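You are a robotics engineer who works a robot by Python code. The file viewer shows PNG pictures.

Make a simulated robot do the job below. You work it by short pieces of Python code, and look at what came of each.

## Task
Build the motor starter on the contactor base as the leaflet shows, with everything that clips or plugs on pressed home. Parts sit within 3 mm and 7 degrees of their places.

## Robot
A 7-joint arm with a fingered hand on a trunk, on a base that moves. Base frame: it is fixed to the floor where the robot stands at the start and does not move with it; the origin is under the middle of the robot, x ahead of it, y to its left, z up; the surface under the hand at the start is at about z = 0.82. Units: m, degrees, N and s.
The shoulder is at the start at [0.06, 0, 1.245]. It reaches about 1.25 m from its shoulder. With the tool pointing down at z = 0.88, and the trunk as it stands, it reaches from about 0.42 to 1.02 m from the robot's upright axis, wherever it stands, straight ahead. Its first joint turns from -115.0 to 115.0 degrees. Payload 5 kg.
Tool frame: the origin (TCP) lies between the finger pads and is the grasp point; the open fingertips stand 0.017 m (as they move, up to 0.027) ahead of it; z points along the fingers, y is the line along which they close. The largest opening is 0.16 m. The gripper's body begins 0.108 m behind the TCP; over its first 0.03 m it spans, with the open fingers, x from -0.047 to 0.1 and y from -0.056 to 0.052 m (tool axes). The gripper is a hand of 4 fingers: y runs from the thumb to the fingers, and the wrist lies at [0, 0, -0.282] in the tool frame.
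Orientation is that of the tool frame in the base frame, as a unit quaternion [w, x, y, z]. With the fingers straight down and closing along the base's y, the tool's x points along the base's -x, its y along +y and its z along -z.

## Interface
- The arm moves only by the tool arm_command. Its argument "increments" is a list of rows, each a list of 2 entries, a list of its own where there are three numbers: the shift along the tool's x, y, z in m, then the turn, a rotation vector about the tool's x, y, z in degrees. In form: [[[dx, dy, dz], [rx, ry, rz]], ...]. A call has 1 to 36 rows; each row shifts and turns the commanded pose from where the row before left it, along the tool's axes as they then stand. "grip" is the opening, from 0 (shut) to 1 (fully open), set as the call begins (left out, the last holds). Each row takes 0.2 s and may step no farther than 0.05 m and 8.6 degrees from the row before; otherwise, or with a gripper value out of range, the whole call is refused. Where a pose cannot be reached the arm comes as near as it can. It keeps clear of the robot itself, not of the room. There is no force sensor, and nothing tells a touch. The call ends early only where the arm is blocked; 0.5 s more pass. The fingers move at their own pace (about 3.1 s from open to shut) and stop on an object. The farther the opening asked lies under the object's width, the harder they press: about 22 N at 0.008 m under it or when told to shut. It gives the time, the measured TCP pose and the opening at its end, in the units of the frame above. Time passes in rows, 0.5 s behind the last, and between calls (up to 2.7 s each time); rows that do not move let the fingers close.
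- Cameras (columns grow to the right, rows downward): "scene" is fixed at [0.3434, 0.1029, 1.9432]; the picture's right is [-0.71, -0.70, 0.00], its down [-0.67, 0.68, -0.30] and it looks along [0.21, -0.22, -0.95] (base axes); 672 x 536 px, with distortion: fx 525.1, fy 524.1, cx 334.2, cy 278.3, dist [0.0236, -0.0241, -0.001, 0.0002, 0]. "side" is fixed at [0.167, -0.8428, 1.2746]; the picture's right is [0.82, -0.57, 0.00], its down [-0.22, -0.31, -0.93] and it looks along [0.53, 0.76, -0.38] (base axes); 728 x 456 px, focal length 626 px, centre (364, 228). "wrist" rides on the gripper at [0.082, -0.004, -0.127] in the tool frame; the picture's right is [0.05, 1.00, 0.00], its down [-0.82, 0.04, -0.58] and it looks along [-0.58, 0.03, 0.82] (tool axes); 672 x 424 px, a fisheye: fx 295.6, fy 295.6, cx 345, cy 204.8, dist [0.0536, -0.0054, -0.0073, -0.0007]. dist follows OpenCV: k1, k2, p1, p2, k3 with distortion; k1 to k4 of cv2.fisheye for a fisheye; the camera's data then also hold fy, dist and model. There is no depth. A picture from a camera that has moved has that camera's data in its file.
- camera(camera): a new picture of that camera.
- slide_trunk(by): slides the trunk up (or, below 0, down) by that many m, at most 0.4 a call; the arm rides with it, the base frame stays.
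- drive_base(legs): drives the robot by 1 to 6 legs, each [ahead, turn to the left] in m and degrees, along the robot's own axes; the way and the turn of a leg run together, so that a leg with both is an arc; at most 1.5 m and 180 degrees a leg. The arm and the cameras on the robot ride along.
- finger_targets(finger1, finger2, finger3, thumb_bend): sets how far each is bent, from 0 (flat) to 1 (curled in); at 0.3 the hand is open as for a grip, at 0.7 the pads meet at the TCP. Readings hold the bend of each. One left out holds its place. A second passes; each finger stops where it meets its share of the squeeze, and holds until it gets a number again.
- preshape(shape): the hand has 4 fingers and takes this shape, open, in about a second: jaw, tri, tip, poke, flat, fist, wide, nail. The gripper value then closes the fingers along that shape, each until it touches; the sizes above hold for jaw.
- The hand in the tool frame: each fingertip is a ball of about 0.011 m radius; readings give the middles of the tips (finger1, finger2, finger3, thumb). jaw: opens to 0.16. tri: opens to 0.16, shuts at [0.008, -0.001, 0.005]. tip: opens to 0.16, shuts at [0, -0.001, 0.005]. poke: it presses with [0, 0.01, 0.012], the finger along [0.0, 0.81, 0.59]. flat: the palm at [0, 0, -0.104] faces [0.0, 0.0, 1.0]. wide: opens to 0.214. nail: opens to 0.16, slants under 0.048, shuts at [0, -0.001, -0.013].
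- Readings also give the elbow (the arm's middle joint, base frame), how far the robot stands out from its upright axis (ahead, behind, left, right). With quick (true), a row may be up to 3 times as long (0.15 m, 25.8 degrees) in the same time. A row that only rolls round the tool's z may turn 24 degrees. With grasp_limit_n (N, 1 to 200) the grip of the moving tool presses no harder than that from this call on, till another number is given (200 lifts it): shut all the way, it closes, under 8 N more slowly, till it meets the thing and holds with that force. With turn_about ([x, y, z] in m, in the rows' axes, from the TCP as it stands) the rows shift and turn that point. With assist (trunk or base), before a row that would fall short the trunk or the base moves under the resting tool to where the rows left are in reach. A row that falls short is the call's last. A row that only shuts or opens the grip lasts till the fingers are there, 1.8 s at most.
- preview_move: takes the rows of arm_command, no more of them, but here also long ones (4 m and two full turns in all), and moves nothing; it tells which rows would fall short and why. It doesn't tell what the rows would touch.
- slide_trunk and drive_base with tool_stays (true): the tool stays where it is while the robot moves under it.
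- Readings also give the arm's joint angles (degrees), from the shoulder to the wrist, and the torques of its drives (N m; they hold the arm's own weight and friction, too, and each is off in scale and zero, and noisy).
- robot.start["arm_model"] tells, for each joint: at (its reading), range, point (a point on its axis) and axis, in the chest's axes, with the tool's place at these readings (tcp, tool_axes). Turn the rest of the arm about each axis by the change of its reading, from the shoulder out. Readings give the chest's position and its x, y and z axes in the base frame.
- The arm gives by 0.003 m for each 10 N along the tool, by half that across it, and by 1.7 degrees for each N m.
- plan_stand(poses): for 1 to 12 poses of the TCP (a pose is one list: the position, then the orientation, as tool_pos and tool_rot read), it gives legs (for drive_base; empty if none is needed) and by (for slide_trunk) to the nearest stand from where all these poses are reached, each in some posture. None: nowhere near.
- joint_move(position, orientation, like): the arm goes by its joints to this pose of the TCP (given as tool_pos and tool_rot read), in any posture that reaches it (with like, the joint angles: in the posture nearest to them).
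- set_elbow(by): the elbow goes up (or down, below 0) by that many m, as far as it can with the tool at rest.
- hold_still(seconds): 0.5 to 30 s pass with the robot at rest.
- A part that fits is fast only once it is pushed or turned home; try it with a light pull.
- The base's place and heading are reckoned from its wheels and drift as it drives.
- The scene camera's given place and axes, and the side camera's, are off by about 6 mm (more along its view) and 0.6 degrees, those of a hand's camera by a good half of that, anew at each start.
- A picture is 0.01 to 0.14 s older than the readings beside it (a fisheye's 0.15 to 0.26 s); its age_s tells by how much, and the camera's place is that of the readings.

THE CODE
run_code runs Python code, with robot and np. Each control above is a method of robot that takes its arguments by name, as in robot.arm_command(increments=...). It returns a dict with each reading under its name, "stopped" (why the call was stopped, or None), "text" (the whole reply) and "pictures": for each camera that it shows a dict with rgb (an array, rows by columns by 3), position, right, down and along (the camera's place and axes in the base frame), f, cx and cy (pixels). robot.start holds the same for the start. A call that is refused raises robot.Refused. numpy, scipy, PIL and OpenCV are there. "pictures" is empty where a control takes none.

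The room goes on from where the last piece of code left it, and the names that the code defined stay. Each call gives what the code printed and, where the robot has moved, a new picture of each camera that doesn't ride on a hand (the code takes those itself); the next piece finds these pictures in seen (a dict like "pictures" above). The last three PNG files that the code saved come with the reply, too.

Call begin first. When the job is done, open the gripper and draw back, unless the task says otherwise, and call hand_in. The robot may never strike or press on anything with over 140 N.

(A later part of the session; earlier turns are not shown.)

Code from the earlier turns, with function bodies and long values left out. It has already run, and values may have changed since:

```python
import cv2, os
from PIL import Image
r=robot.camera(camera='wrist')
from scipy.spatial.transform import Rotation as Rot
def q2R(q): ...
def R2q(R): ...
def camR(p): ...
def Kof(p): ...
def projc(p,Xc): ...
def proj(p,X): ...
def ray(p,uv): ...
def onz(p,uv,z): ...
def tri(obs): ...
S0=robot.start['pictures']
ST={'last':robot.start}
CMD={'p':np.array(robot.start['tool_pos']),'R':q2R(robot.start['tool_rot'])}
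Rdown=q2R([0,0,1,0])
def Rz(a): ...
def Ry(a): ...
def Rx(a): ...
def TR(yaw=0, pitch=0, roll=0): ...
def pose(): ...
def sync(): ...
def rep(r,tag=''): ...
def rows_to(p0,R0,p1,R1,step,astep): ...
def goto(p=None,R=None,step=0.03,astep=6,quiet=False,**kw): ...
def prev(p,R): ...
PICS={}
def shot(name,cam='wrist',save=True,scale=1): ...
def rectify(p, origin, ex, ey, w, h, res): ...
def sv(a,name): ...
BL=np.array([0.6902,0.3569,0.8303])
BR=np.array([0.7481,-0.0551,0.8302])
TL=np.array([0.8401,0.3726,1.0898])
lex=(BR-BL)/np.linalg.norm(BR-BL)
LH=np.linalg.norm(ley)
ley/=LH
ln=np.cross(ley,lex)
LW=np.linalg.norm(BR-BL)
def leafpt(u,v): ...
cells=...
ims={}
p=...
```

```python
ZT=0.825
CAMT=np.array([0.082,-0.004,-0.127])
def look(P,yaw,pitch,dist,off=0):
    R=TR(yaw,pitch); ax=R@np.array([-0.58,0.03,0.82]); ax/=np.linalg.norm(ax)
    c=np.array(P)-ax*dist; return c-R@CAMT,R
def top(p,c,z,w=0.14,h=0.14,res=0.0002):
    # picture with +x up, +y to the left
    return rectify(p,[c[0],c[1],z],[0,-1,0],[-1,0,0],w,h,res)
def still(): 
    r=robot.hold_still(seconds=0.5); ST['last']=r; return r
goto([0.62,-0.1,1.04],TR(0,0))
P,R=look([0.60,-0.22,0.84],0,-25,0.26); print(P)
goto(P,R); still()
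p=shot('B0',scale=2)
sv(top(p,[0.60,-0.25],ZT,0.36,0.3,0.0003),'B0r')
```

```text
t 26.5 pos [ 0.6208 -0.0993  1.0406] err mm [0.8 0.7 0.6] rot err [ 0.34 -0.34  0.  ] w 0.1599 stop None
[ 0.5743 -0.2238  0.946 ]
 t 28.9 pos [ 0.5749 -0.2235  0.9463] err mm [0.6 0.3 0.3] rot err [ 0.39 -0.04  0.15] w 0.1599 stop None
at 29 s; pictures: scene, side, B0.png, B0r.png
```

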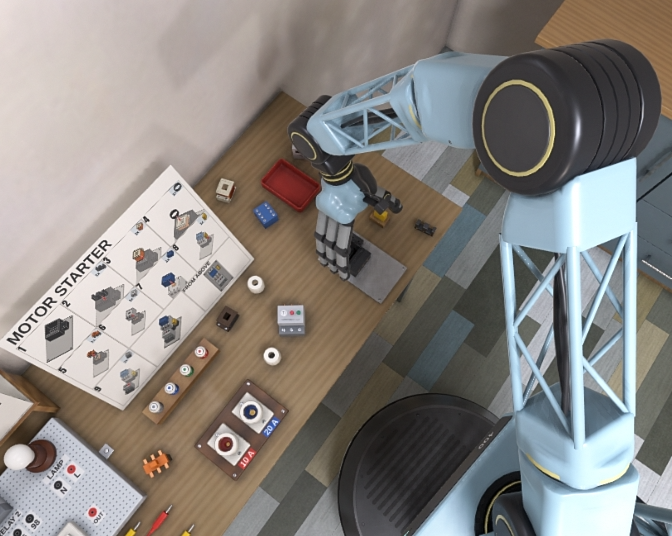

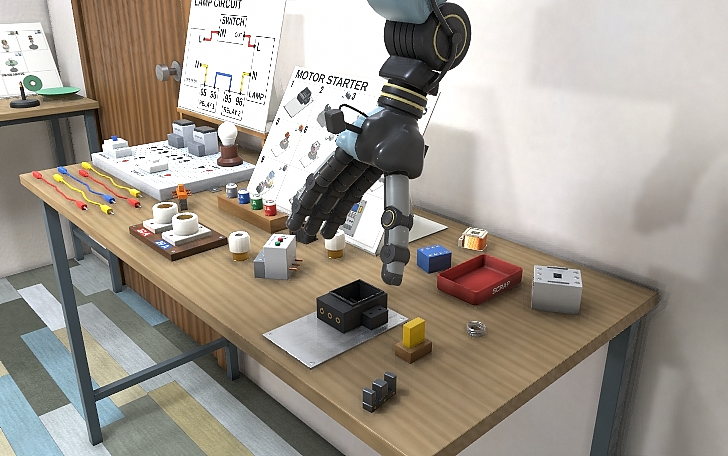

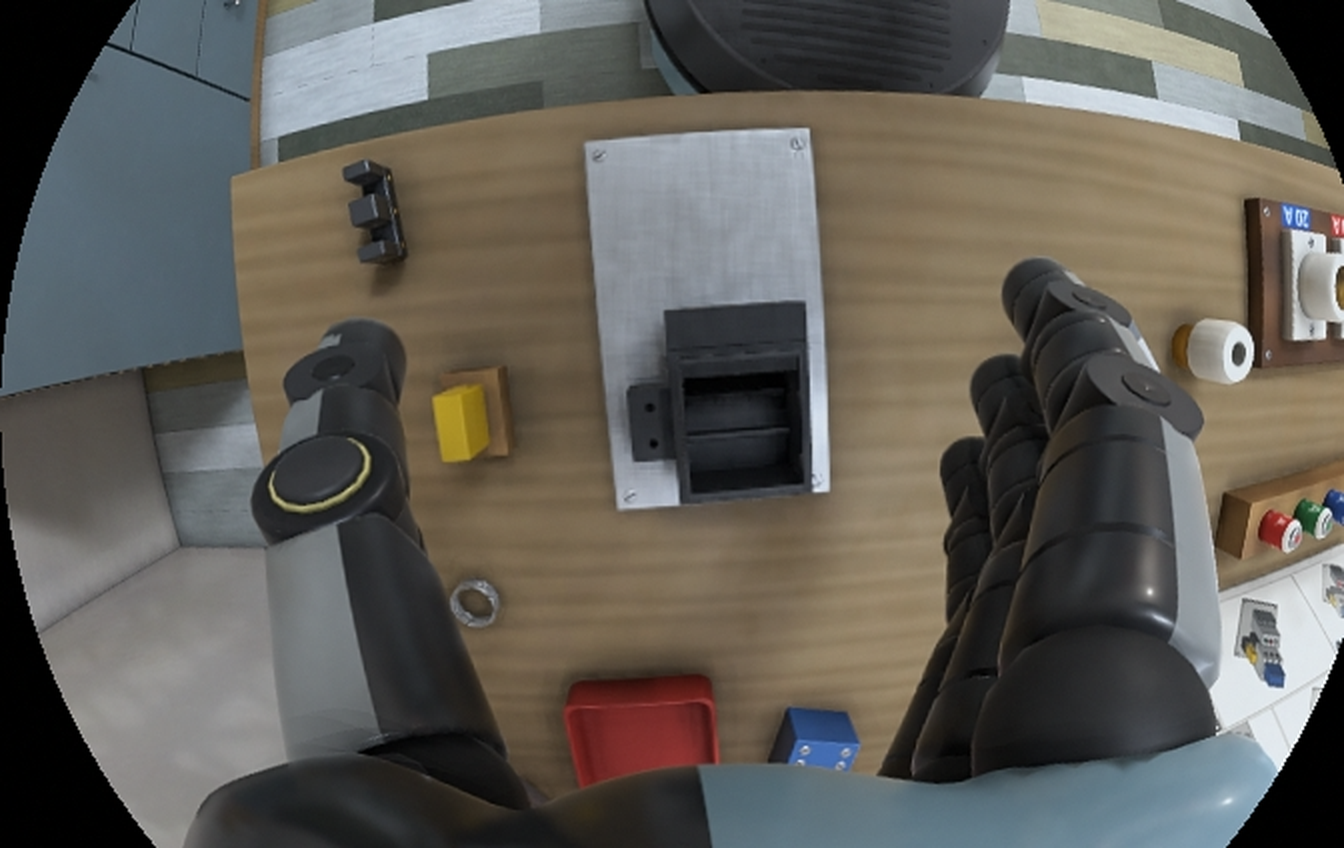

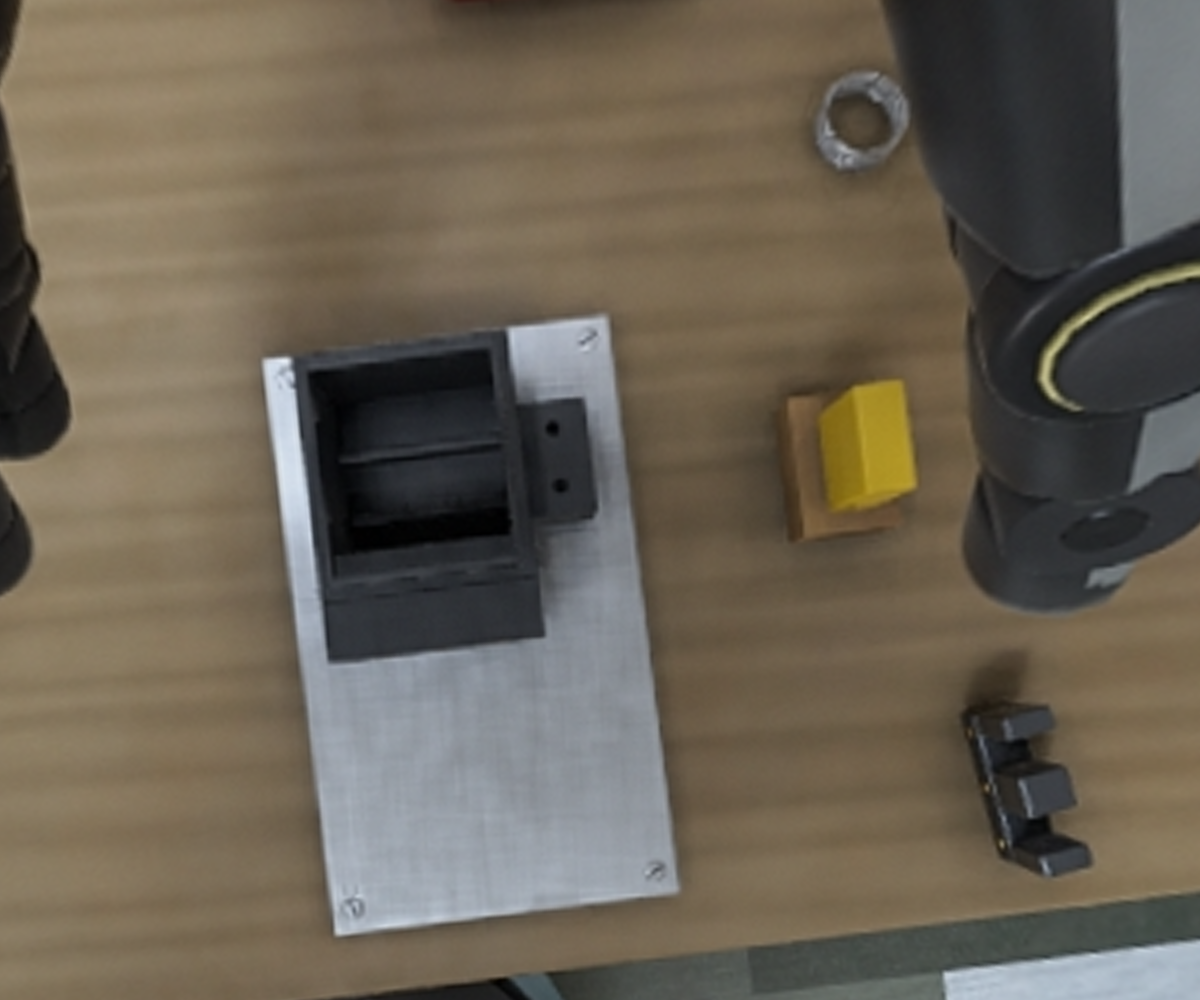

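```python
C0=np.array([0.612,-0.222,0.845])
views=[(7,-35,0.235),(7,-15,0.24),(7,10,0.27),(-38,0,0.25),(-83,5,0.26),(-83,-30,0.235),(-38,-25,0.235),(52,-25,0.235),(97,-30,0.235),(97,5,0.26),(52,0,0.25)]
ims=[]
for i,(y,pt,d) in enumerate(views):
    P,R=look(C0,y,pt,d); 
    goto(P,R,astep=8); still()
    p=shot('B%d'%(i+1),save=False); ims.append(top(p,C0,0.862,0.14,0.14,0.00035))
ims.append(ims[0]*0)
sv(np.vstack([np.hstack(ims[i:i+4]) for i in (0,4,8)]),'Bm')
print(ST['last']['text'])
```

```text
 t 30.4 pos [ 0.6073 -0.2253  0.9283] err mm [ 1.7  0.5 -0.5] rot err [ 0.13  0.1  -0.07] w 0.1599 stop None
 t 32.0 pos [ 0.5763 -0.2296  0.9259] err mm [ 0.4  0.  -0.2] rot err [-0.09 -0.04  0.18] w 0.1599 stop None
 t 33.8 pos [ 0.525  -0.2371  0.9247] err mm [ 0.8 -0.2  0.6] rot err [-0.03 -0.12  0.02] w 0.1599 stop None
 t 35.9 pos [ 0.5621 -0.1867  0.9235] err mm [ 1.3 -0.3  1.5] rot err [-0.22  0.07 -0.07] w 0.1599 stop None
 t 38.0 pos [ 0.6007 -0.1489  0.9229] err mm [ 1.6 -1.1 -1. ] rot err [ 0.22 -0.25 -0.01] w 0.1599 stop None
 t 40.2 pos [ 0.6086 -0.2083  0.9277] err mm [ 1.3  0.1 -0.2] rot err [ 0.22 -0.01 -0.04] w 0.1599 stop None
 t 42.4 pos [ 0.5933 -0.2116  0.9247] err mm [-0.1 -0.3 -1.7] rot err [ 0.28 -0.2   0.16] w 0.1599 stop None
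 t 45.6 pos [ 0.6026 -0.2408  0.9267] err mm [ 1.3 -0.2  0.3] rot err [ 0.3  -0.03  0.2 ] w 0.1599 stop None
 t 47.9 pos [ 0.6182 -0.2364  0.9279] err mm [ 1.5 -0.8 -0. ] rot err [0.18 0.17 0.18] w 0.1599 stop None
 t 50.6 pos [ 0.6255 -0.2976  0.9222] err mm [ 0.6 -1.4 -1.7] rot err [0.11 0.1  0.15] w 0.1599 stop None
 t 52.7 pos [ 0.5799 -0.2745  0.922 ] err mm [ 3.5 -1.3 -0. ] rot err [-0.11 -0.31 -0.2 ] w 0.1599 stop None
t: 53.2
tool_pos: [0.5798, -0.2746, 0.9219]
tool_rot: [0.003, -0.44, 0.898, -0.002]
gripper_width: 0.1599
shape: jaw
bend: [0.3, 0.3, 0.3, 0.3]
fingertips: [[0.0304, 0.0901, 0.0054], [0.0008, 0.0902, 0.0069], [-0.0305, 0.0897, 0.0065], [0.0003, -0.0919, 0.0045]]
joint angles: [62.7, 49.8, 44.4, 115.4, -57.1, 39.4, -122.6]
joint torques: [0.98, -47.01, 14.95, -5.64, 0.19, 0.31, 0.03]
elbow: [0.2726, -0.3444, 1.5407]
trunk travel left (down, up): [-0.6, 0.39]
robot x, y, heading: [0.0023, -0.0021, -0.2]
stands out: [0.672, 0.31, 0.35, 0.432]
chest position: [0.0, 0.0001, 1.2456]
chest axes: [[1.0, 0.0, -0.0001], [0.0, 1.0, 0.0002], [0.0001, -0.0002, 1.0]]
at 53 s; pictures: scene, side, Bm.png
```

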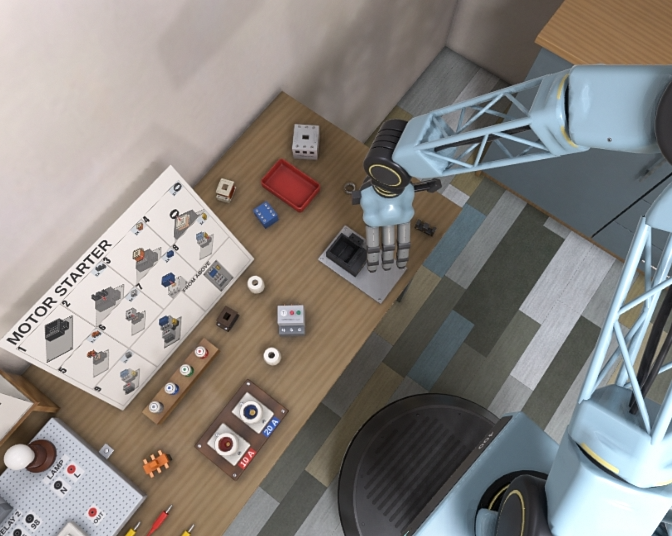

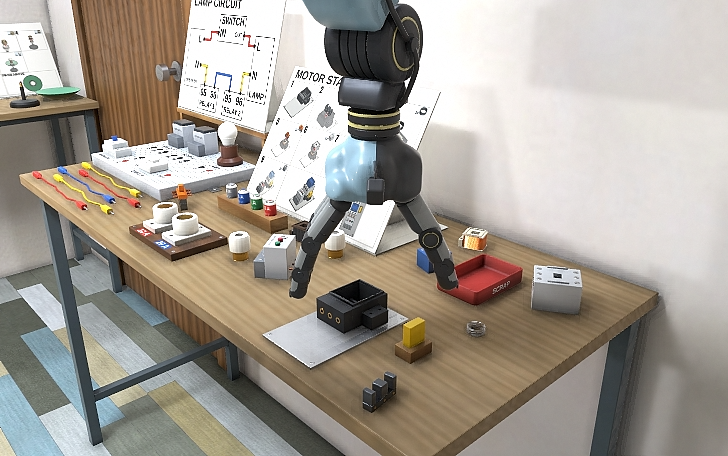

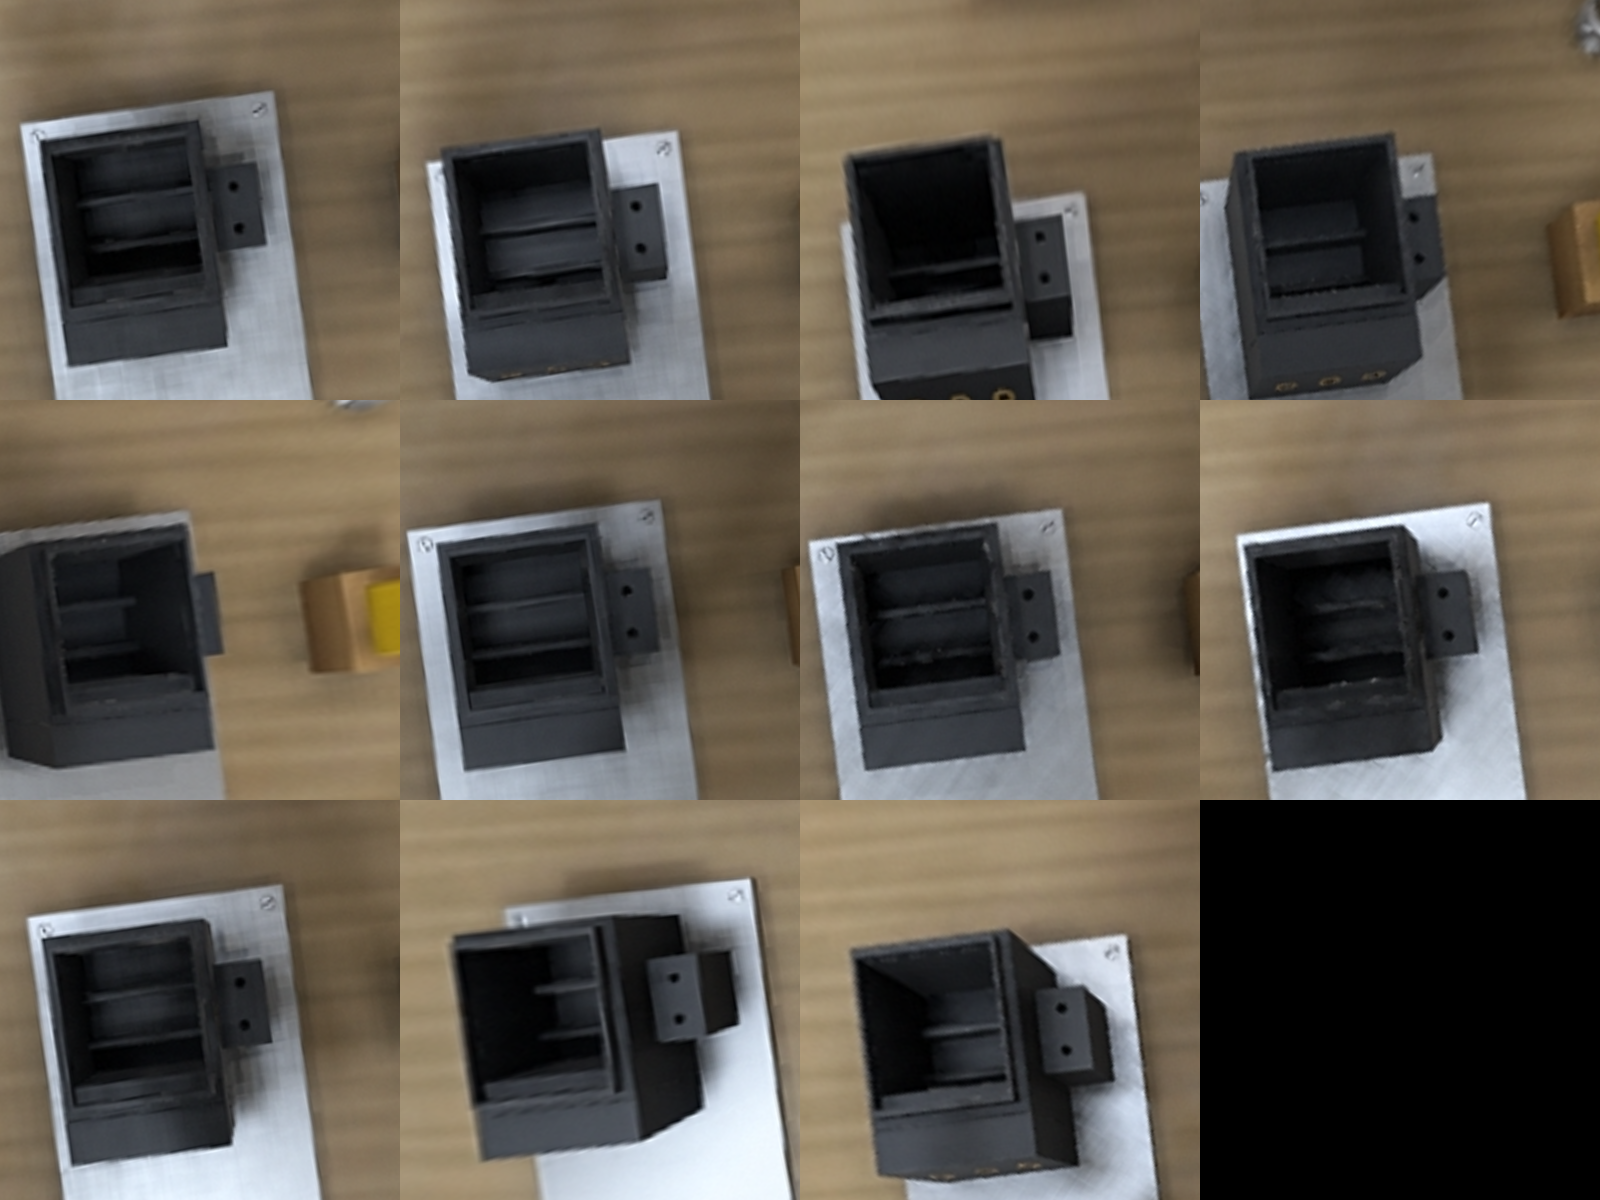

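```python
HANDPTS=np.array([[x,y,0.017] for x in(-.05,.05) for y in(-.106,.101)]+[[x,y,-0.12] for x in(-.05,.11) for y in(-.06,.06)])
goto([0.58,-0.2,1.05],TR(8,0))
Lc=leafpt(0.55,0.5)
cand=[(8,10,0),(-25,15,0),(-25,25,40),(8,25,50),(8,40,20),(40,25,0),(40,15,-40),(8,25,-50),(8,0,-30),(8,0,30)]
for i,(y,pt,ro) in enumerate(cand):
    R=TR(y,pt); ax=R@np.array([-0.58,0.03,0.82]); ax/=np.linalg.norm(ax)
    R=Rot.from_rotvec(ax*np.radians(ro)).as_matrix()@R
    for d in np.arange(0.22,0.45,0.01):
        P=Lc-ax*d-R@CAMT; H=HANDPTS@R.T+P
        if ((H-BL)@ln).min()>0.05 and H[:,2].min()>0.95: break
    print(i,d,P)
    try:
        goto(P,R,astep=8)
    except RuntimeError as e:
        print('failed',i); break
    still(); shot('K%d'%i,save=False)
sv(np.vstack([np.hstack([PICS['K%d'%i]['rgb'] for i in (j,j+1)]) for j in (0,2,4) ]),'Km')
```

```text
t 55.6 pos [ 0.581  -0.1986  1.0514] err mm [1.  1.4 1.4] rot err [ 0.24 -0.1   0.02] w 0.1599 stop None
0 0.26 [0.7161 0.1256 1.0321]
 t 58.4 pos [0.7192 0.1255 1.0346] err mm [ 3.1 -0.1  2.5] rot err [-0.27  0.21  0.15] w 0.1599 stop None
1 0.31000000000000005 [0.68   0.1893 1.0566]
 t 60.3 pos [0.6825 0.1904 1.0571] err mm [2.5 1.1 0.5] rot err [ 0.02 -0.2  -0.28] w 0.1599 stop None
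2 0.32000000000000006 [0.6608 0.2026 1.0392]
 t 63.8 pos [0.6621 0.2039 1.0402] err mm [1.3 1.3 1. ] rot err [ 0.17  0.03 -0.18] w 0.1599 stop None
3 0.33000000000000007 [0.6406 0.118  1.0448]
 t 65.6 pos [0.6415 0.1175 1.0449] err mm [ 0.9 -0.5  0.1] rot err [-0.11 -0.17 -0.29] w 0.1599 stop None
4 0.44000000000000017 [0.5194 0.0948 1.0274]
 t 67.3 pos [0.5707 0.1045 1.0352] err mm [51.3  9.7  7.8] rot err [10.12  7.84 -4.65] w 0.1599 stop None
5 0.31000000000000005 [0.6919 0.046  1.0332]
 t 69.4 pos [0.7344 0.0479 1.0072] err mm [ 42.5   1.9 -26. ] rot err [10.33  8.1  -4.26] w 0.1599 stop None
6 0.30000000000000004 [0.7125 0.0585 1.0515]
 t 71.5 pos [0.7585 0.0531 1.0251] err mm [ 46.   -5.4 -26.4] rot err [10.31  8.08 -4.64] w 0.1599 stop None
7 0.32000000000000006 [0.6512 0.1099 1.0404]
 t 73.8 pos [0.6997 0.1128 1.033 ] err mm [48.5  2.9 -7.4] rot err [10.36  7.93 -4.54] w 0.1599 stop None
8 0.29000000000000004 [0.7141 0.1213 1.0702]
 t 76.5 pos [0.7682 0.1126 1.0543] err mm [ 54.1  -8.7 -15.9] rot err [10.13  8.06 -4.6 ] w 0.1599 stop None
9 0.29000000000000004 [0.7127 0.1275 1.0701]
 t 79.8 pos [0.7686 0.1158 1.0552] err mm [ 55.9 -11.7 -14.9] rot err [10.07  7.97 -4.22] w 0.1599 stop None
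at 80 s; pictures: scene, side, Km.png
```

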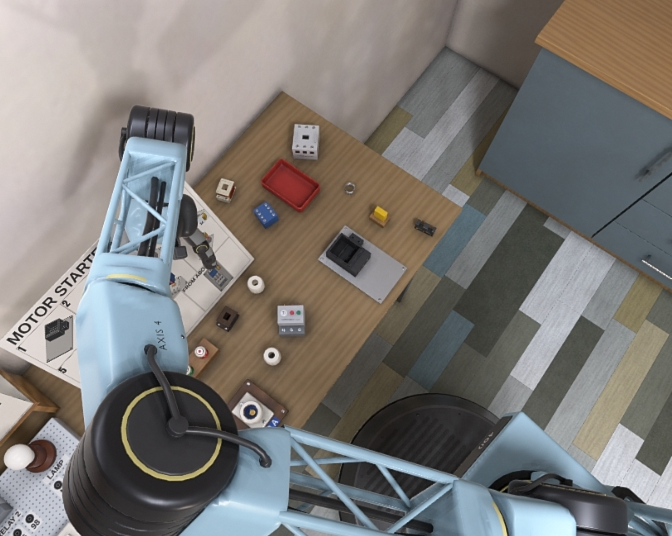

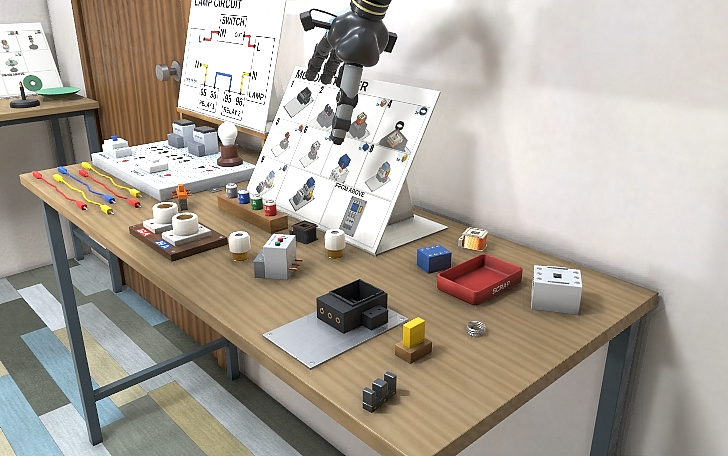

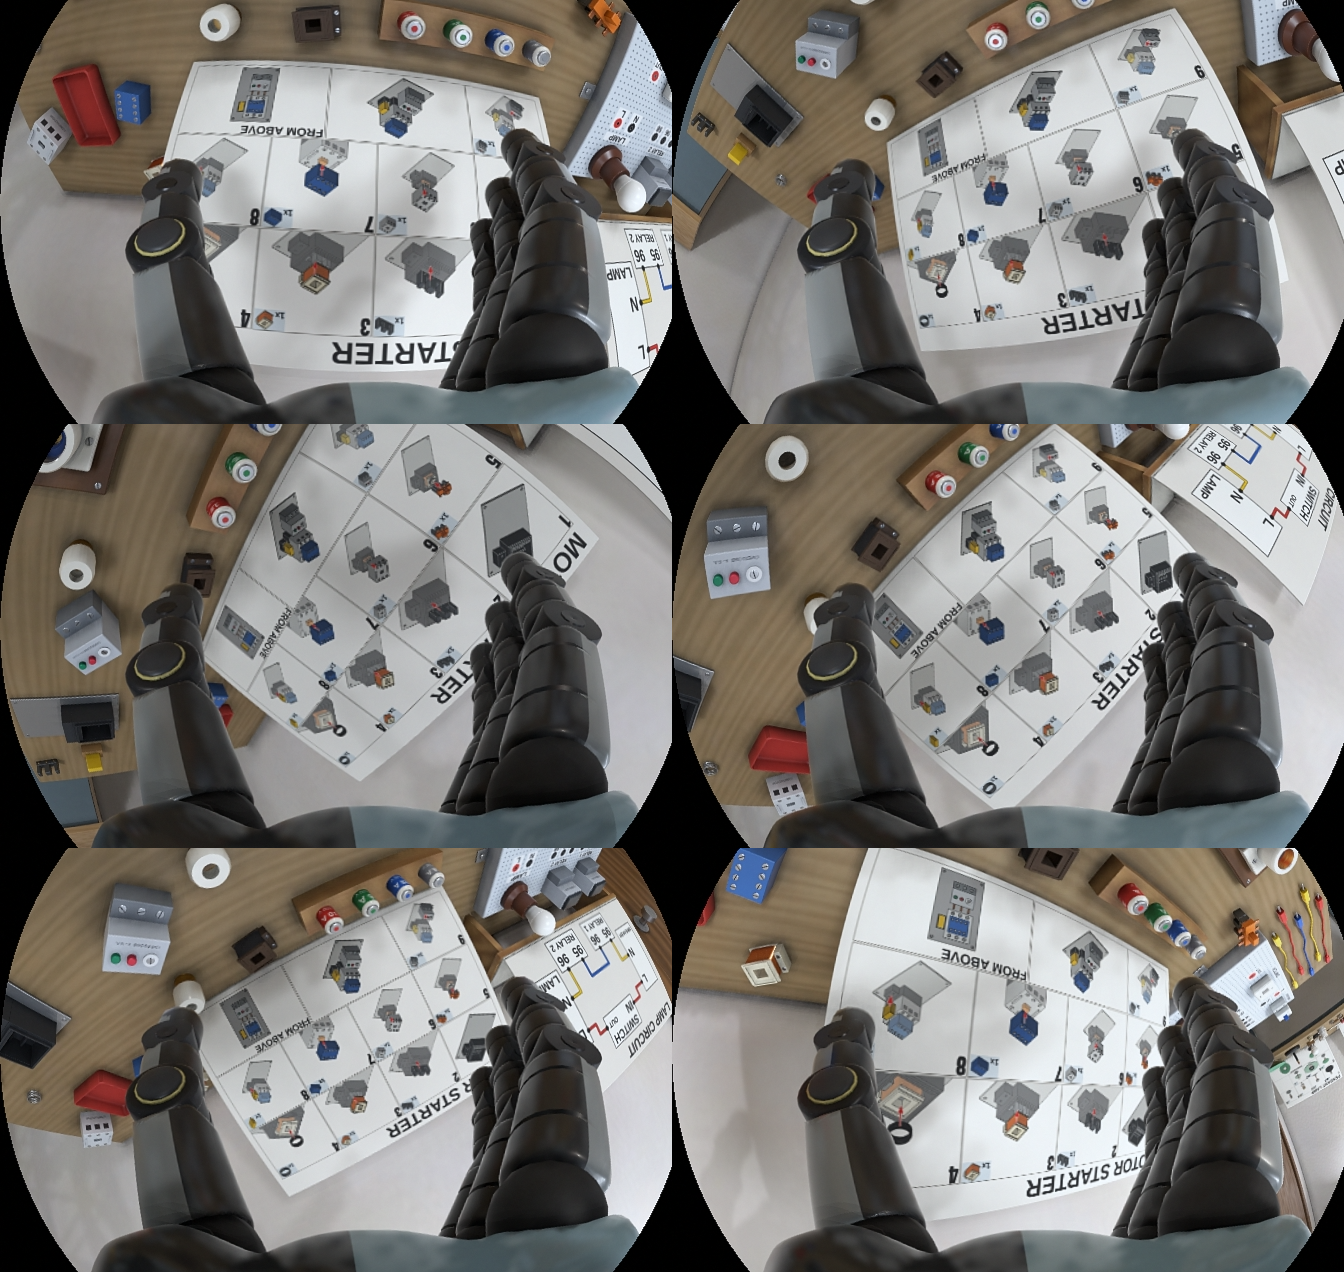

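```python
print(ST['last']['text'])
for i in range(10):
    P,R=PICS['K%d'%i]['tool']; T=PICS['K%d'%i]['tips']@R.T+P
    print(i,'tip clearance',np.round(((T-BL)@ln)-0.011,3))
a=S0['side']['rgb'].astype(int); b=seen['side']['rgb'].astype(int)
sv(np.hstack([a[60:280,220:470],b[60:280,220:470],np.clip(abs(a-b)*3,0,255)[60:280,220:470]]).astype(np.uint8).repeat(2,0).repeat(2,1),'d')
def goto(p=None,R=None,step=0.03,astep=6,quiet=False,tol=0.007,atol=2.5,**kw):
    p=CMD['p'].copy() if p is None else np.array(p,float); R=CMD['R'] if R is None else R
    rows=rows_to(CMD['p'],CMD['R'],p,R,step,astep)
    for i in range(0,len(rows),36):
        r=robot.arm_command(increments=rows[i:i+36],**kw); ST['last']=r
        if r['stopped'] or 'short' in r['text']: 
            print('STOPPED/SHORT',r['text']); sync(); raise RuntimeError('stopped')
    CMD['p'],CMD['R']=p,R
    if not quiet: rep(r)
    pm,Rm=pose()
    if np.linalg.norm(pm-p)>tol or np.degrees(Rot.from_matrix(Rm@R.T).magnitude())>atol:
        rep(r,'OFF'); print(r['text']); raise RuntimeError('off')
    return r
sync()
```

```text
t: 80.3
tool_pos: [0.7687, 0.1159, 1.055]
tool_rot: [-0.093, 0.187, 0.952, 0.224]
gripper_width: 0.1599
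shape: jaw
bend: [0.3, 0.3, 0.3, 0.3]
fingertips: [[0.0304, 0.0901, 0.0054], [0.0008, 0.0902, 0.0069], [-0.0305, 0.0897, 0.0065], [0.0003, -0.0919, 0.0045]]
joint angles: [-35.2, 58.8, -59.5, 90.8, -107.0, -86.2, 69.1]
joint torques: [0.86, -56.35, -15.85, -7.14, 0.6, -0.67, 0.0]
elbow: [0.4392, 0.2227, 1.4867]
trunk travel left (down, up): [-0.6, 0.39]
robot x, y, heading: [0.0023, -0.0021, -0.2]
stands out: [0.853, 0.31, 0.35, 0.35]
chest position: [-0.0005, 0.0002, 1.2462]
chest axes: [[1.0, 0.0, -0.0001], [0.0, 1.0, -0.0002], [0.0001, 0.0002, 1.0]]
0 tip clearance [0.115 0.091 0.067 0.092]
1 tip clearance [0.101 0.083 0.066 0.17 ]
2 tip clearance [0.11  0.102 0.095 0.162]
3 tip clearance [0.18  0.161 0.143 0.164]
4 tip clearance [0.24  0.225 0.21  0.215]
5 tip clearance [0.135 0.118 0.102 0.029]
6 tip clearance [0.115 0.104 0.094 0.016]
7 tip clearance [0.133 0.114 0.096 0.101]
8 tip clearance [0.112 0.086 0.06  0.037]
9 tip clearance [0.066 0.039 0.012 0.084]
at 80 s; pictures: d.png
```

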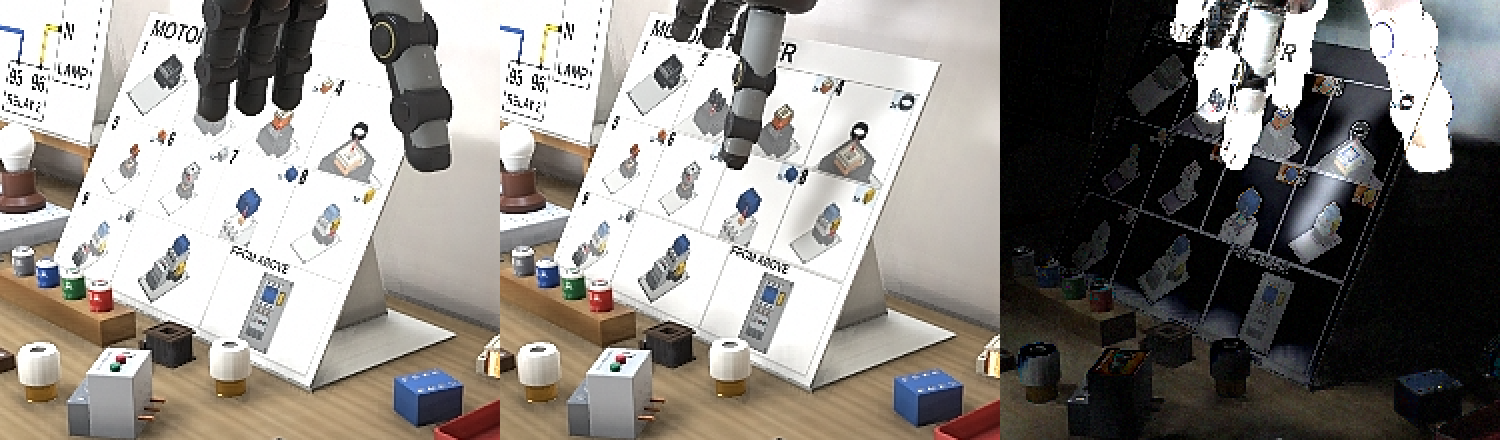

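```python
goto(CMD['p']+ln*0.10+np.array([0,0,0.04]))
goto([0.62,-0.05,1.17])
print(ST['last']['text'])
J0=robot.start['joint angles']
r=robot.joint_move(position=[0.60,-0.18,1.15],orientation=[0,0,1,0],like=J0); ST['last']=r
print(r['text'])
CMD['p']=np.array([0.60,-0.18,1.15]);CMD['R']=Rdown.copy()
```

```text
t 81.9 pos [0.6808 0.1036 1.1462] err mm [-2.3 -0.3  1. ] rot err [-0.03 -0.08 -0.13] w 0.1599 stop None
 t 83.6 pos [ 0.6188 -0.0484  1.1705] err mm [-1.2  1.6  0.5] rot err [ 0.1  -0.09 -0.17] w 0.1599 stop None
t: 83.6
tool_pos: [0.6188, -0.0484, 1.1705]
tool_rot: [-0.092, 0.188, 0.951, 0.225]
gripper_width: 0.1599
shape: jaw
bend: [0.3, 0.3, 0.3, 0.3]
fingertips: [[0.0304, 0.0901, 0.0054], [0.0008, 0.0902, 0.0069], [-0.0305, 0.0897, 0.0065], [0.0003, -0.0919, 0.0045]]
joint angles: [-32.9, 44.0, -70.9, 107.9, -122.6, -90.4, 53.5]
joint torques: [1.17, -41.89, -14.96, -8.67, 0.34, -0.85, 0.04]
elbow: [0.3797, 0.1591, 1.5936]
joints allow a turn about the tool's z of: [130.0, -250.0]
trunk travel left (down, up): [-0.6, 0.39]
robot x, y, heading: [0.0023, -0.0021, -0.2]
stands out: [0.702, 0.31, 0.35, 0.35]
chest position: [0.0001, 0.0008, 1.2449]
chest axes: [[1.0, 0.0001, -0.0002], [-0.0001, 1.0, -0.0003], [0.0002, 0.0003, 1.0]]
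t: 92.7
tool_pos: [0.6009, -0.179, 1.1502]
tool_rot: [0.001, 0.0, 1.0, -0.002]
gripper_width: 0.1599
shape: jaw
bend: [0.3, 0.3, 0.3, 0.3]
fingertips: [[0.0304, 0.0901, 0.0054], [0.0008, 0.0902, 0.0069], [-0.0305, 0.0897, 0.0065], [0.0003, -0.0919, 0.0045]]
joint angles: [42.0, 20.0, 28.2, 113.6, -12.6, 49.3, -96.9]
joint torques: [0.82, -36.91, 5.84, -10.97, 0.17, 0.2, 0.07]
elbow: [0.2256, -0.1218, 1.6972]
trunk travel left (down, up): [-0.6, 0.39]
robot x, y, heading: [0.0023, -0.0021, -0.2]
stands out: [0.658, 0.31, 0.35, 0.35]
chest position: [-0.0001, 0.0005, 1.2446]
chest axes: [[1.0, 0.0, -0.0001], [0.0, 1.0, -0.0001], [0.0001, 0.0001, 1.0]]
at 93 s; pictures: scene, side
```

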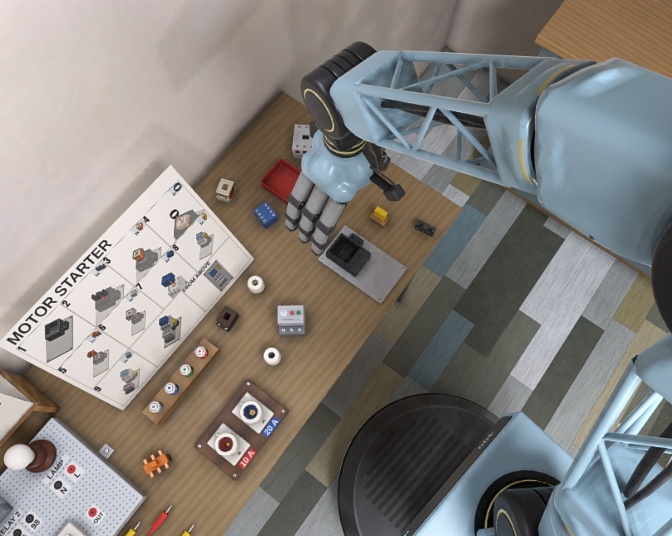

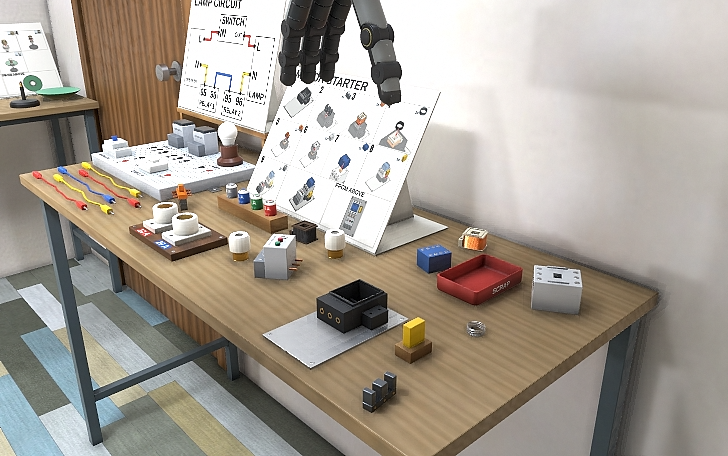

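```python
from scipy.optimize import least_squares
from scipy.sparse import lil_matrix
names=['L0']+['L'+k for k in cells]+['K%d'%i for i in range(10)]
for n in names[:3]+names[-3:]+['B3','B9']:
    p=PICS[n];P,R=p['tool']; print(n,R.T@(p['position']-P),Rot.from_matrix(R.T@camR(p)).as_rotvec(degrees=True))
# hand mask
st=np.stack([PICS[n]['rgb'].astype(float).mean(2) for n in names])
hm=(np.percentile(st,90,axis=0)<135).astype(np.uint8); hm[:110]=0; hm[370:]=1
hm=cv2.dilate(hm,np.ones((13,13),np.uint8)); hm[:3]=1;hm[:,:30]=1;hm[:,-30:]=1
res=0.0005; O=leafpt(.5,.5); W,H=0.44,0.32
def rectg(p,mask):
    g=rectify(p,O,lex,ley,W,H,res).astype(np.float32).mean(2)
    q=dict(p);q['rgb']=(255*(1-mask)).astype(np.uint8); m=rectify(q,O,lex,ley,W,H,res)>250
    g=cv2.GaussianBlur(g,(0,0),1.5); g=g/cv2.GaussianBlur(g,(0,0),20)
    return g,m
G={n:rectg(PICS[n],hm) for n in names}
def pix2X(u,v): return O+(u-int(W/res)/2)*res*lex+(v-int(H/res)/2)*res*ley
def subpix(c):
    _,mx,_,(x,y)=cv2.minMaxLoc(c)
    if x in(0,c.shape[1]-1) or y in (0,c.shape[0]-1): return None
    dx=0.5*(c[y,x-1]-c[y,x+1])/(c[y,x-1]-2*c[y,x]+c[y,x+1]); dy=0.5*(c[y-1,x]-c[y+1,x])/(c[y-1,x]-2*c[y,x]+c[y+1,x])
    return x+dx,y+dy,mx
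OBS=[];PTS=[];h=20;s=28; used=np.zeros(G['K0'][0].shape,np.uint8)
for ref in ['K0','K1','K3','L0']:
    g,m=G[ref]; me=cv2.erode(m.astype(np.uint8),np.ones((2*h+3,2*h+3),np.uint8))*(1-used)
    me[:h+s+2]=0;me[-h-s-2:]=0;me[:,:h+s+2]=0;me[:,-h-s-2:]=0
    f=cv2.goodFeaturesToTrack(g,60,0.03,28,mask=me,blockSize=21)
    if f is None: continue
    for u,v in f.reshape(-1,2).astype(int):
        cv2.circle(used,(int(u),int(v)),28,1,-1)
        T=g[v-h:v+h+1,u-h:u+h+1]; ob=[]
        for j,n in enumerate(names):
            g2,m2=G[n]; c=cv2.matchTemplate(g2[v-h-s:v+h+s+1,u-h-s:u+h+s+1],T,cv2.TM_CCOEFF_NORMED); z=subpix(c)
            if z is None or z[2]<0.88: continue
            uu,vv=u+z[0]-s,v+z[1]-s
            if not m2[int(vv)-h:int(vv)+h+1,int(uu)-h:int(uu)+h+1].all(): continue
            ob.append((j,len(PTS),*proj(PICS[n],pix2X(uu,vv))[0]))
        if len(ob)>=4: OBS+=ob; PTS.append(pix2X(u,v))
OBS=np.array(OBS);PTS=np.array(PTS); print(len(PTS),len(OBS),np.bincount(OBS[:,0].astype(int)))
```

```text
L0 [ 0.0808 -0.0029 -0.127 ] [-28.019  -26.6317  84.0819]
L1 [ 0.0829 -0.0042 -0.1288] [-28.2263 -26.7562  84.013 ]
L2 [ 0.0817 -0.0018 -0.1274] [-27.8257 -26.7422  83.924 ]
K7 [ 0.082  -0.0058 -0.1266] [-28.3441 -26.7678  84.0213]
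K8 [ 0.0813 -0.0037 -0.1277] [-27.9602 -26.675   84.1987]
K9 [ 0.0839 -0.0028 -0.1278] [-28.1454 -26.7554  84.1658]
B3 [ 0.081  -0.0034 -0.1274] [-28.2745 -26.7162  84.0741]
B9 [ 0.082  -0.0055 -0.1291] [-28.2398 -26.6588  84.1843]
code10:15: RuntimeWarning: invalid value encountered in divide
  g=cv2.GaussianBlur(g,(0,0),1.5); g=g/cv2.GaussianBlur(g,(0,0),20)
125 1988 [108  89  97  88  82  69  77  83  88  84  63  62  82 108 104 114 120 106 101  92  85  86]
at 93 s; pictures: none, as the robot has not moved
```

```python
def corr(p,he,dv=None):
    q=dict(p); R=camR(p); pos=p['position'].copy()
    if dv is not None:
        Rv=Rot.from_rotvec(dv[3:]).as_matrix(); c=p['tool'][0]
        pos=c+Rv@(pos-c)+dv[:3]; R=Rv@R
    pos=pos+R@he[:3]; R=R@Rot.from_rotvec(he[3:6]).as_matrix()
    if len(he)>6:
        q['f']=p['f']*(1+he[6]); q['fy']=p['fy']*(1+he[6]); q['cx']=p['cx']+he[7]*300; q['cy']=p['cy']+he[8]*300
    q['position']=pos;q['right'],q['down'],q['along']=R.T; return q
def bundle(pics,OBS,PTS,nh=6,sp=0.0006,sr=np.radians(0.12),he0=None,fixhe=False):
    nv=len(pics);npt=len(PTS); vi=OBS[:,0].astype(int);pi=OBS[:,1].astype(int)
    he0=np.zeros(nh) if he0 is None else he0
    def fun(x):
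        he=x[:nh];dv=x[nh:nh+6*nv].reshape(nv,6);X=x[nh+6*nv:].reshape(-1,3); r=np.zeros((len(OBS),2))
        for j in range(nv):
            k=vi==j
            if k.any(): r[k]=proj(corr(pics[j],he,dv[j]),X[pi[k]])-OBS[k,2:4]
        r=r/0.25; r=r/np.sqrt(np.sqrt(1+(r**2).sum(1,keepdims=True)/4))
        return np.r_[r.ravel(),(dv/np.r_[[sp]*3,[sr]*3]).ravel(),(he-he0)/(1e-5 if fixhe else 0.006)]
    n=nh+6*nv+3*npt; Sp=lil_matrix((2*len(OBS)+6*nv+nh,n),dtype=int)
    for i in range(len(OBS)):
        for a in(2*i,2*i+1):
            Sp[a,:nh]=1;Sp[a,nh+6*vi[i]:nh+6*vi[i]+6]=1;Sp[a,nh+6*nv+3*pi[i]:nh+6*nv+3*pi[i]+3]=1
    for i in range(6*nv): Sp[2*len(OBS)+i,nh+i]=1
    for i in range(nh): Sp[2*len(OBS)+6*nv+i,i]=1
    from scipy.optimize._numdiff import approx_derivative,group_columns
    gr=group_columns(Sp); x=np.r_[he0,np.zeros(6*nv),PTS.ravel()]
    for it in range(15):
        f=fun(x); J=approx_derivative(fun,x,method='2-point',abs_step=1e-7,sparsity=(Sp,gr)).toarray()
        A=J.T@J; dx=-np.linalg.solve(A+1e-3*np.eye(n),J.T@f); x=x+dx
        if abs(dx).max()<2e-6: break
    f=fun(x); cov=np.linalg.inv(A+1e-3*np.eye(n))
    print('it',it,'cost',f@f,'median px',np.median(abs(f[:2*len(OBS)]))*0.25,'prior cost',(f[2*len(OBS):]**2).sum())
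    return x[:nh],x[nh:nh+6*nv].reshape(nv,6),x[nh+6*nv:].reshape(-1,3),np.sqrt(np.diag(cov))[:nh]
for nh in (6,9):
    he,dv,X,sd=bundle([PICS[n] for n in names],OBS,PTS,nh)
    print('he',he*1000,'\nsd',sd*1000); print('dv rms',dv[:,:3].std(0)*1000,np.degrees(dv[:,3:].std(0)))
    if nh==6: HE=he; print(np.c_[dv[:,:3]*1000,np.degrees(dv[:,3:])].round(2))
```

```text
it 14 cost 462.159533114986 median px 0.04080098971242222 prior cost 98.00549653645452
he [-2.3324  0.3066  1.1385 -2.2259  9.2395 -5.4121] 
sd [0.3508 0.3918 0.6553 0.9904 0.9329 1.1393]
dv rms [0.4671 0.7386 0.6406] [0.0739 0.082  0.0516]
[[-1.03 -2.06  0.15 -0.22  0.31  0.14]
 [ 0.79  0.38  0.2  -0.01  0.01 -0.01]
 [ 0.33 -1.16  0.71  0.12 -0.02 -0.09]
 [-0.39 -0.63  0.46  0.01 -0.   -0.04]
 [ 0.71  0.53 -1.13  0.1  -0.02  0.05]
 [ 0.02  0.09  0.24 -0.04 -0.   -0.02]
 [-0.16  0.33 -0.13 -0.04  0.03  0.02]
 [ 0.72  1.14 -0.44 -0.07 -0.04 -0.01]
 [-0.24  0.27 -1.43 -0.07  0.01 -0.  ]
 [-0.17 -0.51  0.5  -0.04 -0.01 -0.06]
 [-0.21 -0.03  0.35 -0.03 -0.08 -0.02]
 [ 0.77  0.6   0.19  0.02  0.04  0.03]
 [-0.27 -0.33  1.1  -0.03 -0.05 -0.01]
 [-0.56  0.35 -1.08  0.02 -0.03  0.01]
 [ 0.08 -0.89  0.58 -0.11 -0.03  0.05]
 [-0.48 -0.2   0.25 -0.03  0.05  0.02]
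 [ 0.21  1.09 -0.33  0.04 -0.06  0.06]
 [-0.35 -0.49 -0.95  0.07  0.13 -0.03]
 [-0.02  0.09  0.4   0.03  0.02  0.07]
 [ 0.22  0.86 -0.04  0.01 -0.06 -0.06]
 [-0.32  0.19  0.54  0.09 -0.06 -0.02]
 [ 0.39  0.43 -0.1   0.04 -0.08 -0.08]]
it 14 cost 461.66258450951653 median px 0.04093236109347909 prior cost 97.04963811809385
he [-2.3823  0.3263  1.1505 -2.4231  8.6159 -5.4458 -0.1471 -0.7946  0.2338] 
sd [0.362  0.3975 0.6697 1.4468 1.3578 1.1436 0.7771 1.2631 1.2319]
dv rms [0.4651 0.7385 0.6393] [0.0732 0.0817 0.0499]
at 93 s; pictures: none, as the robot has not moved
```

```python
allp=[p for p in PICS.values()]
tm=np.mean([p['tool'][1].T@(p['position']-p['tool'][0]) for p in allp],0)
Rm=Rot.from_matrix([p['tool'][1].T@camR(p) for p in allp]).mean().as_matrix()
print(tm,Rm, np.std([p['tool'][1].T@(p['position']-p['tool'][0]) for p in allp],0))
def fromtool(p):
    q=dict(p);P,R=p['tool']; q['position']=P+R@tm; q['right'],q['down'],q['along']=(R@Rm).T; return q
he2,dv2,X2,sd=bundle([fromtool(PICS[n]) for n in names],OBS,PTS,6)
print('he',he2*1000,'\nsd',sd*1000); print('dv rms',dv2[:,:3].std(0)*1000,np.degrees(dv2[:,3:].std(0)))
print(np.c_[dv2[:,:3]*1000,np.degrees(dv2[:,3:])].round(2))
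for i in range(4):
    r=robot.hold_still(seconds=0.5); p=robot.camera(camera='wrist'); print(r['tool_pos'],r['tool_rot'],p['pictures']['wrist']['position'],p['pictures']['wrist']['along'],p.keys())
```

```text
[ 0.0817 -0.0036 -0.128 ] [[ 0.0513 -0.8154 -0.5767]
 [ 0.9987  0.0419  0.0295]
 [ 0.0001 -0.5774  0.8164]] [0.0011 0.001  0.0009]
it 14 cost 477.40182593214234 median px 0.04080245309980833 prior cost 112.47649597141927
he [-3.0481 -1.2853  1.667  -3.032   7.5929 -3.5604] 
sd [0.3508 0.3916 0.6556 0.9904 0.9326 1.1388]
dv rms [0.6434 0.5639 0.5579] [0.095  0.1156 0.0868]
[[-0.67 -1.47 -0.87 -0.23  0.42  0.14]
 [-0.37 -0.42  0.73  0.01 -0.05  0.03]
 [-0.17 -0.18 -0.14 -0.15  0.09 -0.09]
 [-0.64 -0.55 -0.22 -0.15 -0.   -0.11]
 [ 0.2   0.   -0.12 -0.14  0.02 -0.11]
 [ 0.23  0.38 -0.04 -0.06  0.11 -0.07]
 [ 0.61  0.51 -0.44  0.01 -0.    0.03]
 [-0.16  0.47  0.3  -0.   -0.02  0.03]
 [-0.65  0.04 -1.35 -0.01  0.04  0.01]
 [-0.02 -0.07  0.56  0.01  0.01  0.03]
 [ 1.37  1.09  0.17 -0.05 -0.04 -0.06]
 [-0.65  0.44 -0.04 -0.06 -0.   -0.08]
 [ 1.27  1.17  0.19  0.07 -0.16  0.06]
 [-0.76 -0.09  0.63 -0.08 -0.04 -0.06]
 [-0.27 -0.57  0.12 -0.01 -0.06  0.03]
 [ 0.23 -0.09  0.69  0.07 -0.11  0.03]
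 [-0.75 -0.07  0.88  0.07 -0.17 -0.05]
 [ 1.04 -0.54 -0.31  0.08  0.04  0.13]
 [ 0.38  0.22  0.34  0.11  0.01  0.13]
 [ 0.62 -0.28 -0.95  0.09 -0.04  0.01]
 [-0.33 -0.25 -0.38  0.04  0.05 -0.14]
 [-0.51  0.29  0.28  0.15 -0.11 -0.18]]
[0.6009, -0.1792, 1.1502] [0.001, 0.0, 1.0, -0.002] [ 0.5191 -0.1833  1.2786] [ 0.5752  0.0258 -0.8176] dict_keys(['stopped', 'text', 'taken', 'pictures'])
[0.6009, -0.1792, 1.1502] [0.001, 0.0, 1.0, -0.002] [ 0.5191 -0.1833  1.2786] [ 0.5752  0.0258 -0.8176] dict_keys(['stopped', 'text', 'taken', 'pictures'])
[0.6009, -0.1792, 1.1502] [0.001, 0.0, 1.0, -0.002] [ 0.5191 -0.1833  1.2786] [ 0.5752  0.0258 -0.8176] dict_keys(['stopped', 'text', 'taken', 'pictures'])
[0.6009, -0.1792, 1.1502] [0.001, 0.0, 1.0, -0.002] [ 0.5191 -0.1833  1.2786] [ 0.5752  0.0258 -0.8176] dict_keys(['stopped', 'text', 'taken', 'pictures'])
at 95 s; pictures: scene, side
```

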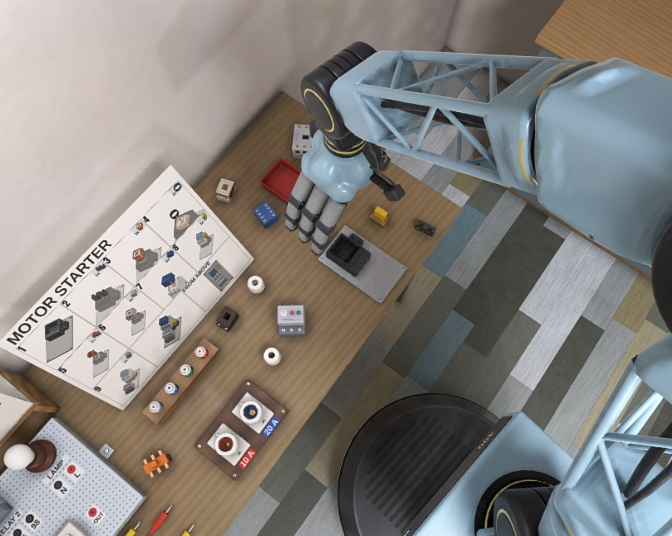

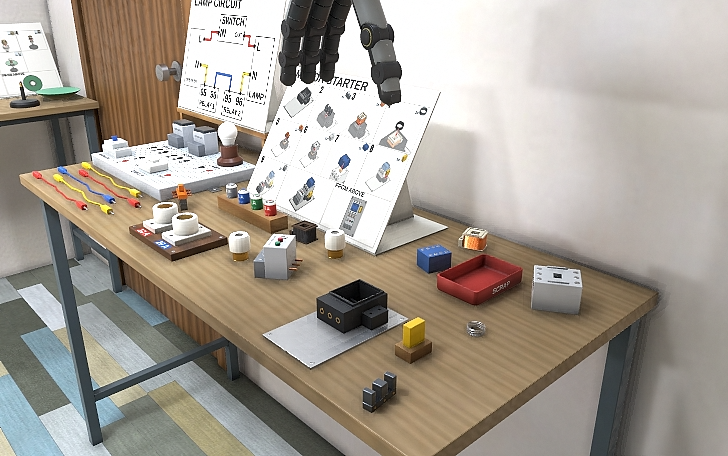

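```python
def avgp(p):
    q=fromtool(p); q['position']=(q['position']+p['position'])/2
    R=Rot.from_matrix([camR(p),camR(q)]).mean().as_matrix(); q['right'],q['down'],q['along']=R.T; return q
HE,dv,X,sd=bundle([avgp(PICS[n]) for n in names],OBS,PTS,6,sp=0.0005,sr=np.radians(0.08))
print('he',HE*1000,'\nsd',sd*1000); print('dv rms',dv[1:,:3].std(0)*1000,np.degrees(dv[1:,3:].std(0)))
LEAFB=(list(names),OBS.copy(),X.copy())
def cal(n): return corr(avgp(PICS[n]),HE)
Bn=['B%d'%i for i in range(12)]
def uv_top(c,w,h,res,u,v,z): return np.array([c[0]-(v-int(h/res)/2)*res,c[1]-(u-int(w/res)/2)*res,z])
# initial guesses from the B0 picture (2x scale)
g={'pc0':(585,142),'pc1':(809,128),'pc2':(830,491),'pc3':(617,510),'s0':(599,155),'s1':(797,144),'s3':(629,497),'h0':(650,408),'h1':(653,443)}
for k,uv in g.items():
    print(k,onz(cal('B0'),np.array(uv)/2-0.25,0.828 if k[0]!='h' else 0.845)[0])
ims=[top(cal(n),[0.57,-0.22],0.828,0.16,0.22,0.0004) for n in Bn]
sv(np.vstack([np.hstack(ims[i:i+4]) for i in (0,4,8)]),'Bm')
```

```text
it 14 cost 479.85902629426363 median px 0.04171318176975748 prior cost 109.78587404510763
he [-2.7505 -0.5094  1.3862 -2.8089  8.7675 -4.6275] 
sd [0.292  0.3261 0.5489 0.7258 0.7089 0.8957]
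dv rms [0.3442 0.4216 0.4747] [0.0432 0.0402 0.0481]
pc0 [ 0.4841 -0.2731  0.828 ]
pc1 [ 0.4705 -0.1721  0.828 ]
pc2 [ 0.6408 -0.149   0.828 ]
pc3 [ 0.6545 -0.2515  0.828 ]
s0 [ 0.4901 -0.2664  0.828 ]
s1 [ 0.4789 -0.1774  0.828 ]
s3 [ 0.6476 -0.2459  0.828 ]
h0 [ 0.601  -0.2372  0.845 ]
h1 [ 0.6164 -0.2352  0.845 ]
at 95 s; pictures: Bm.png
```

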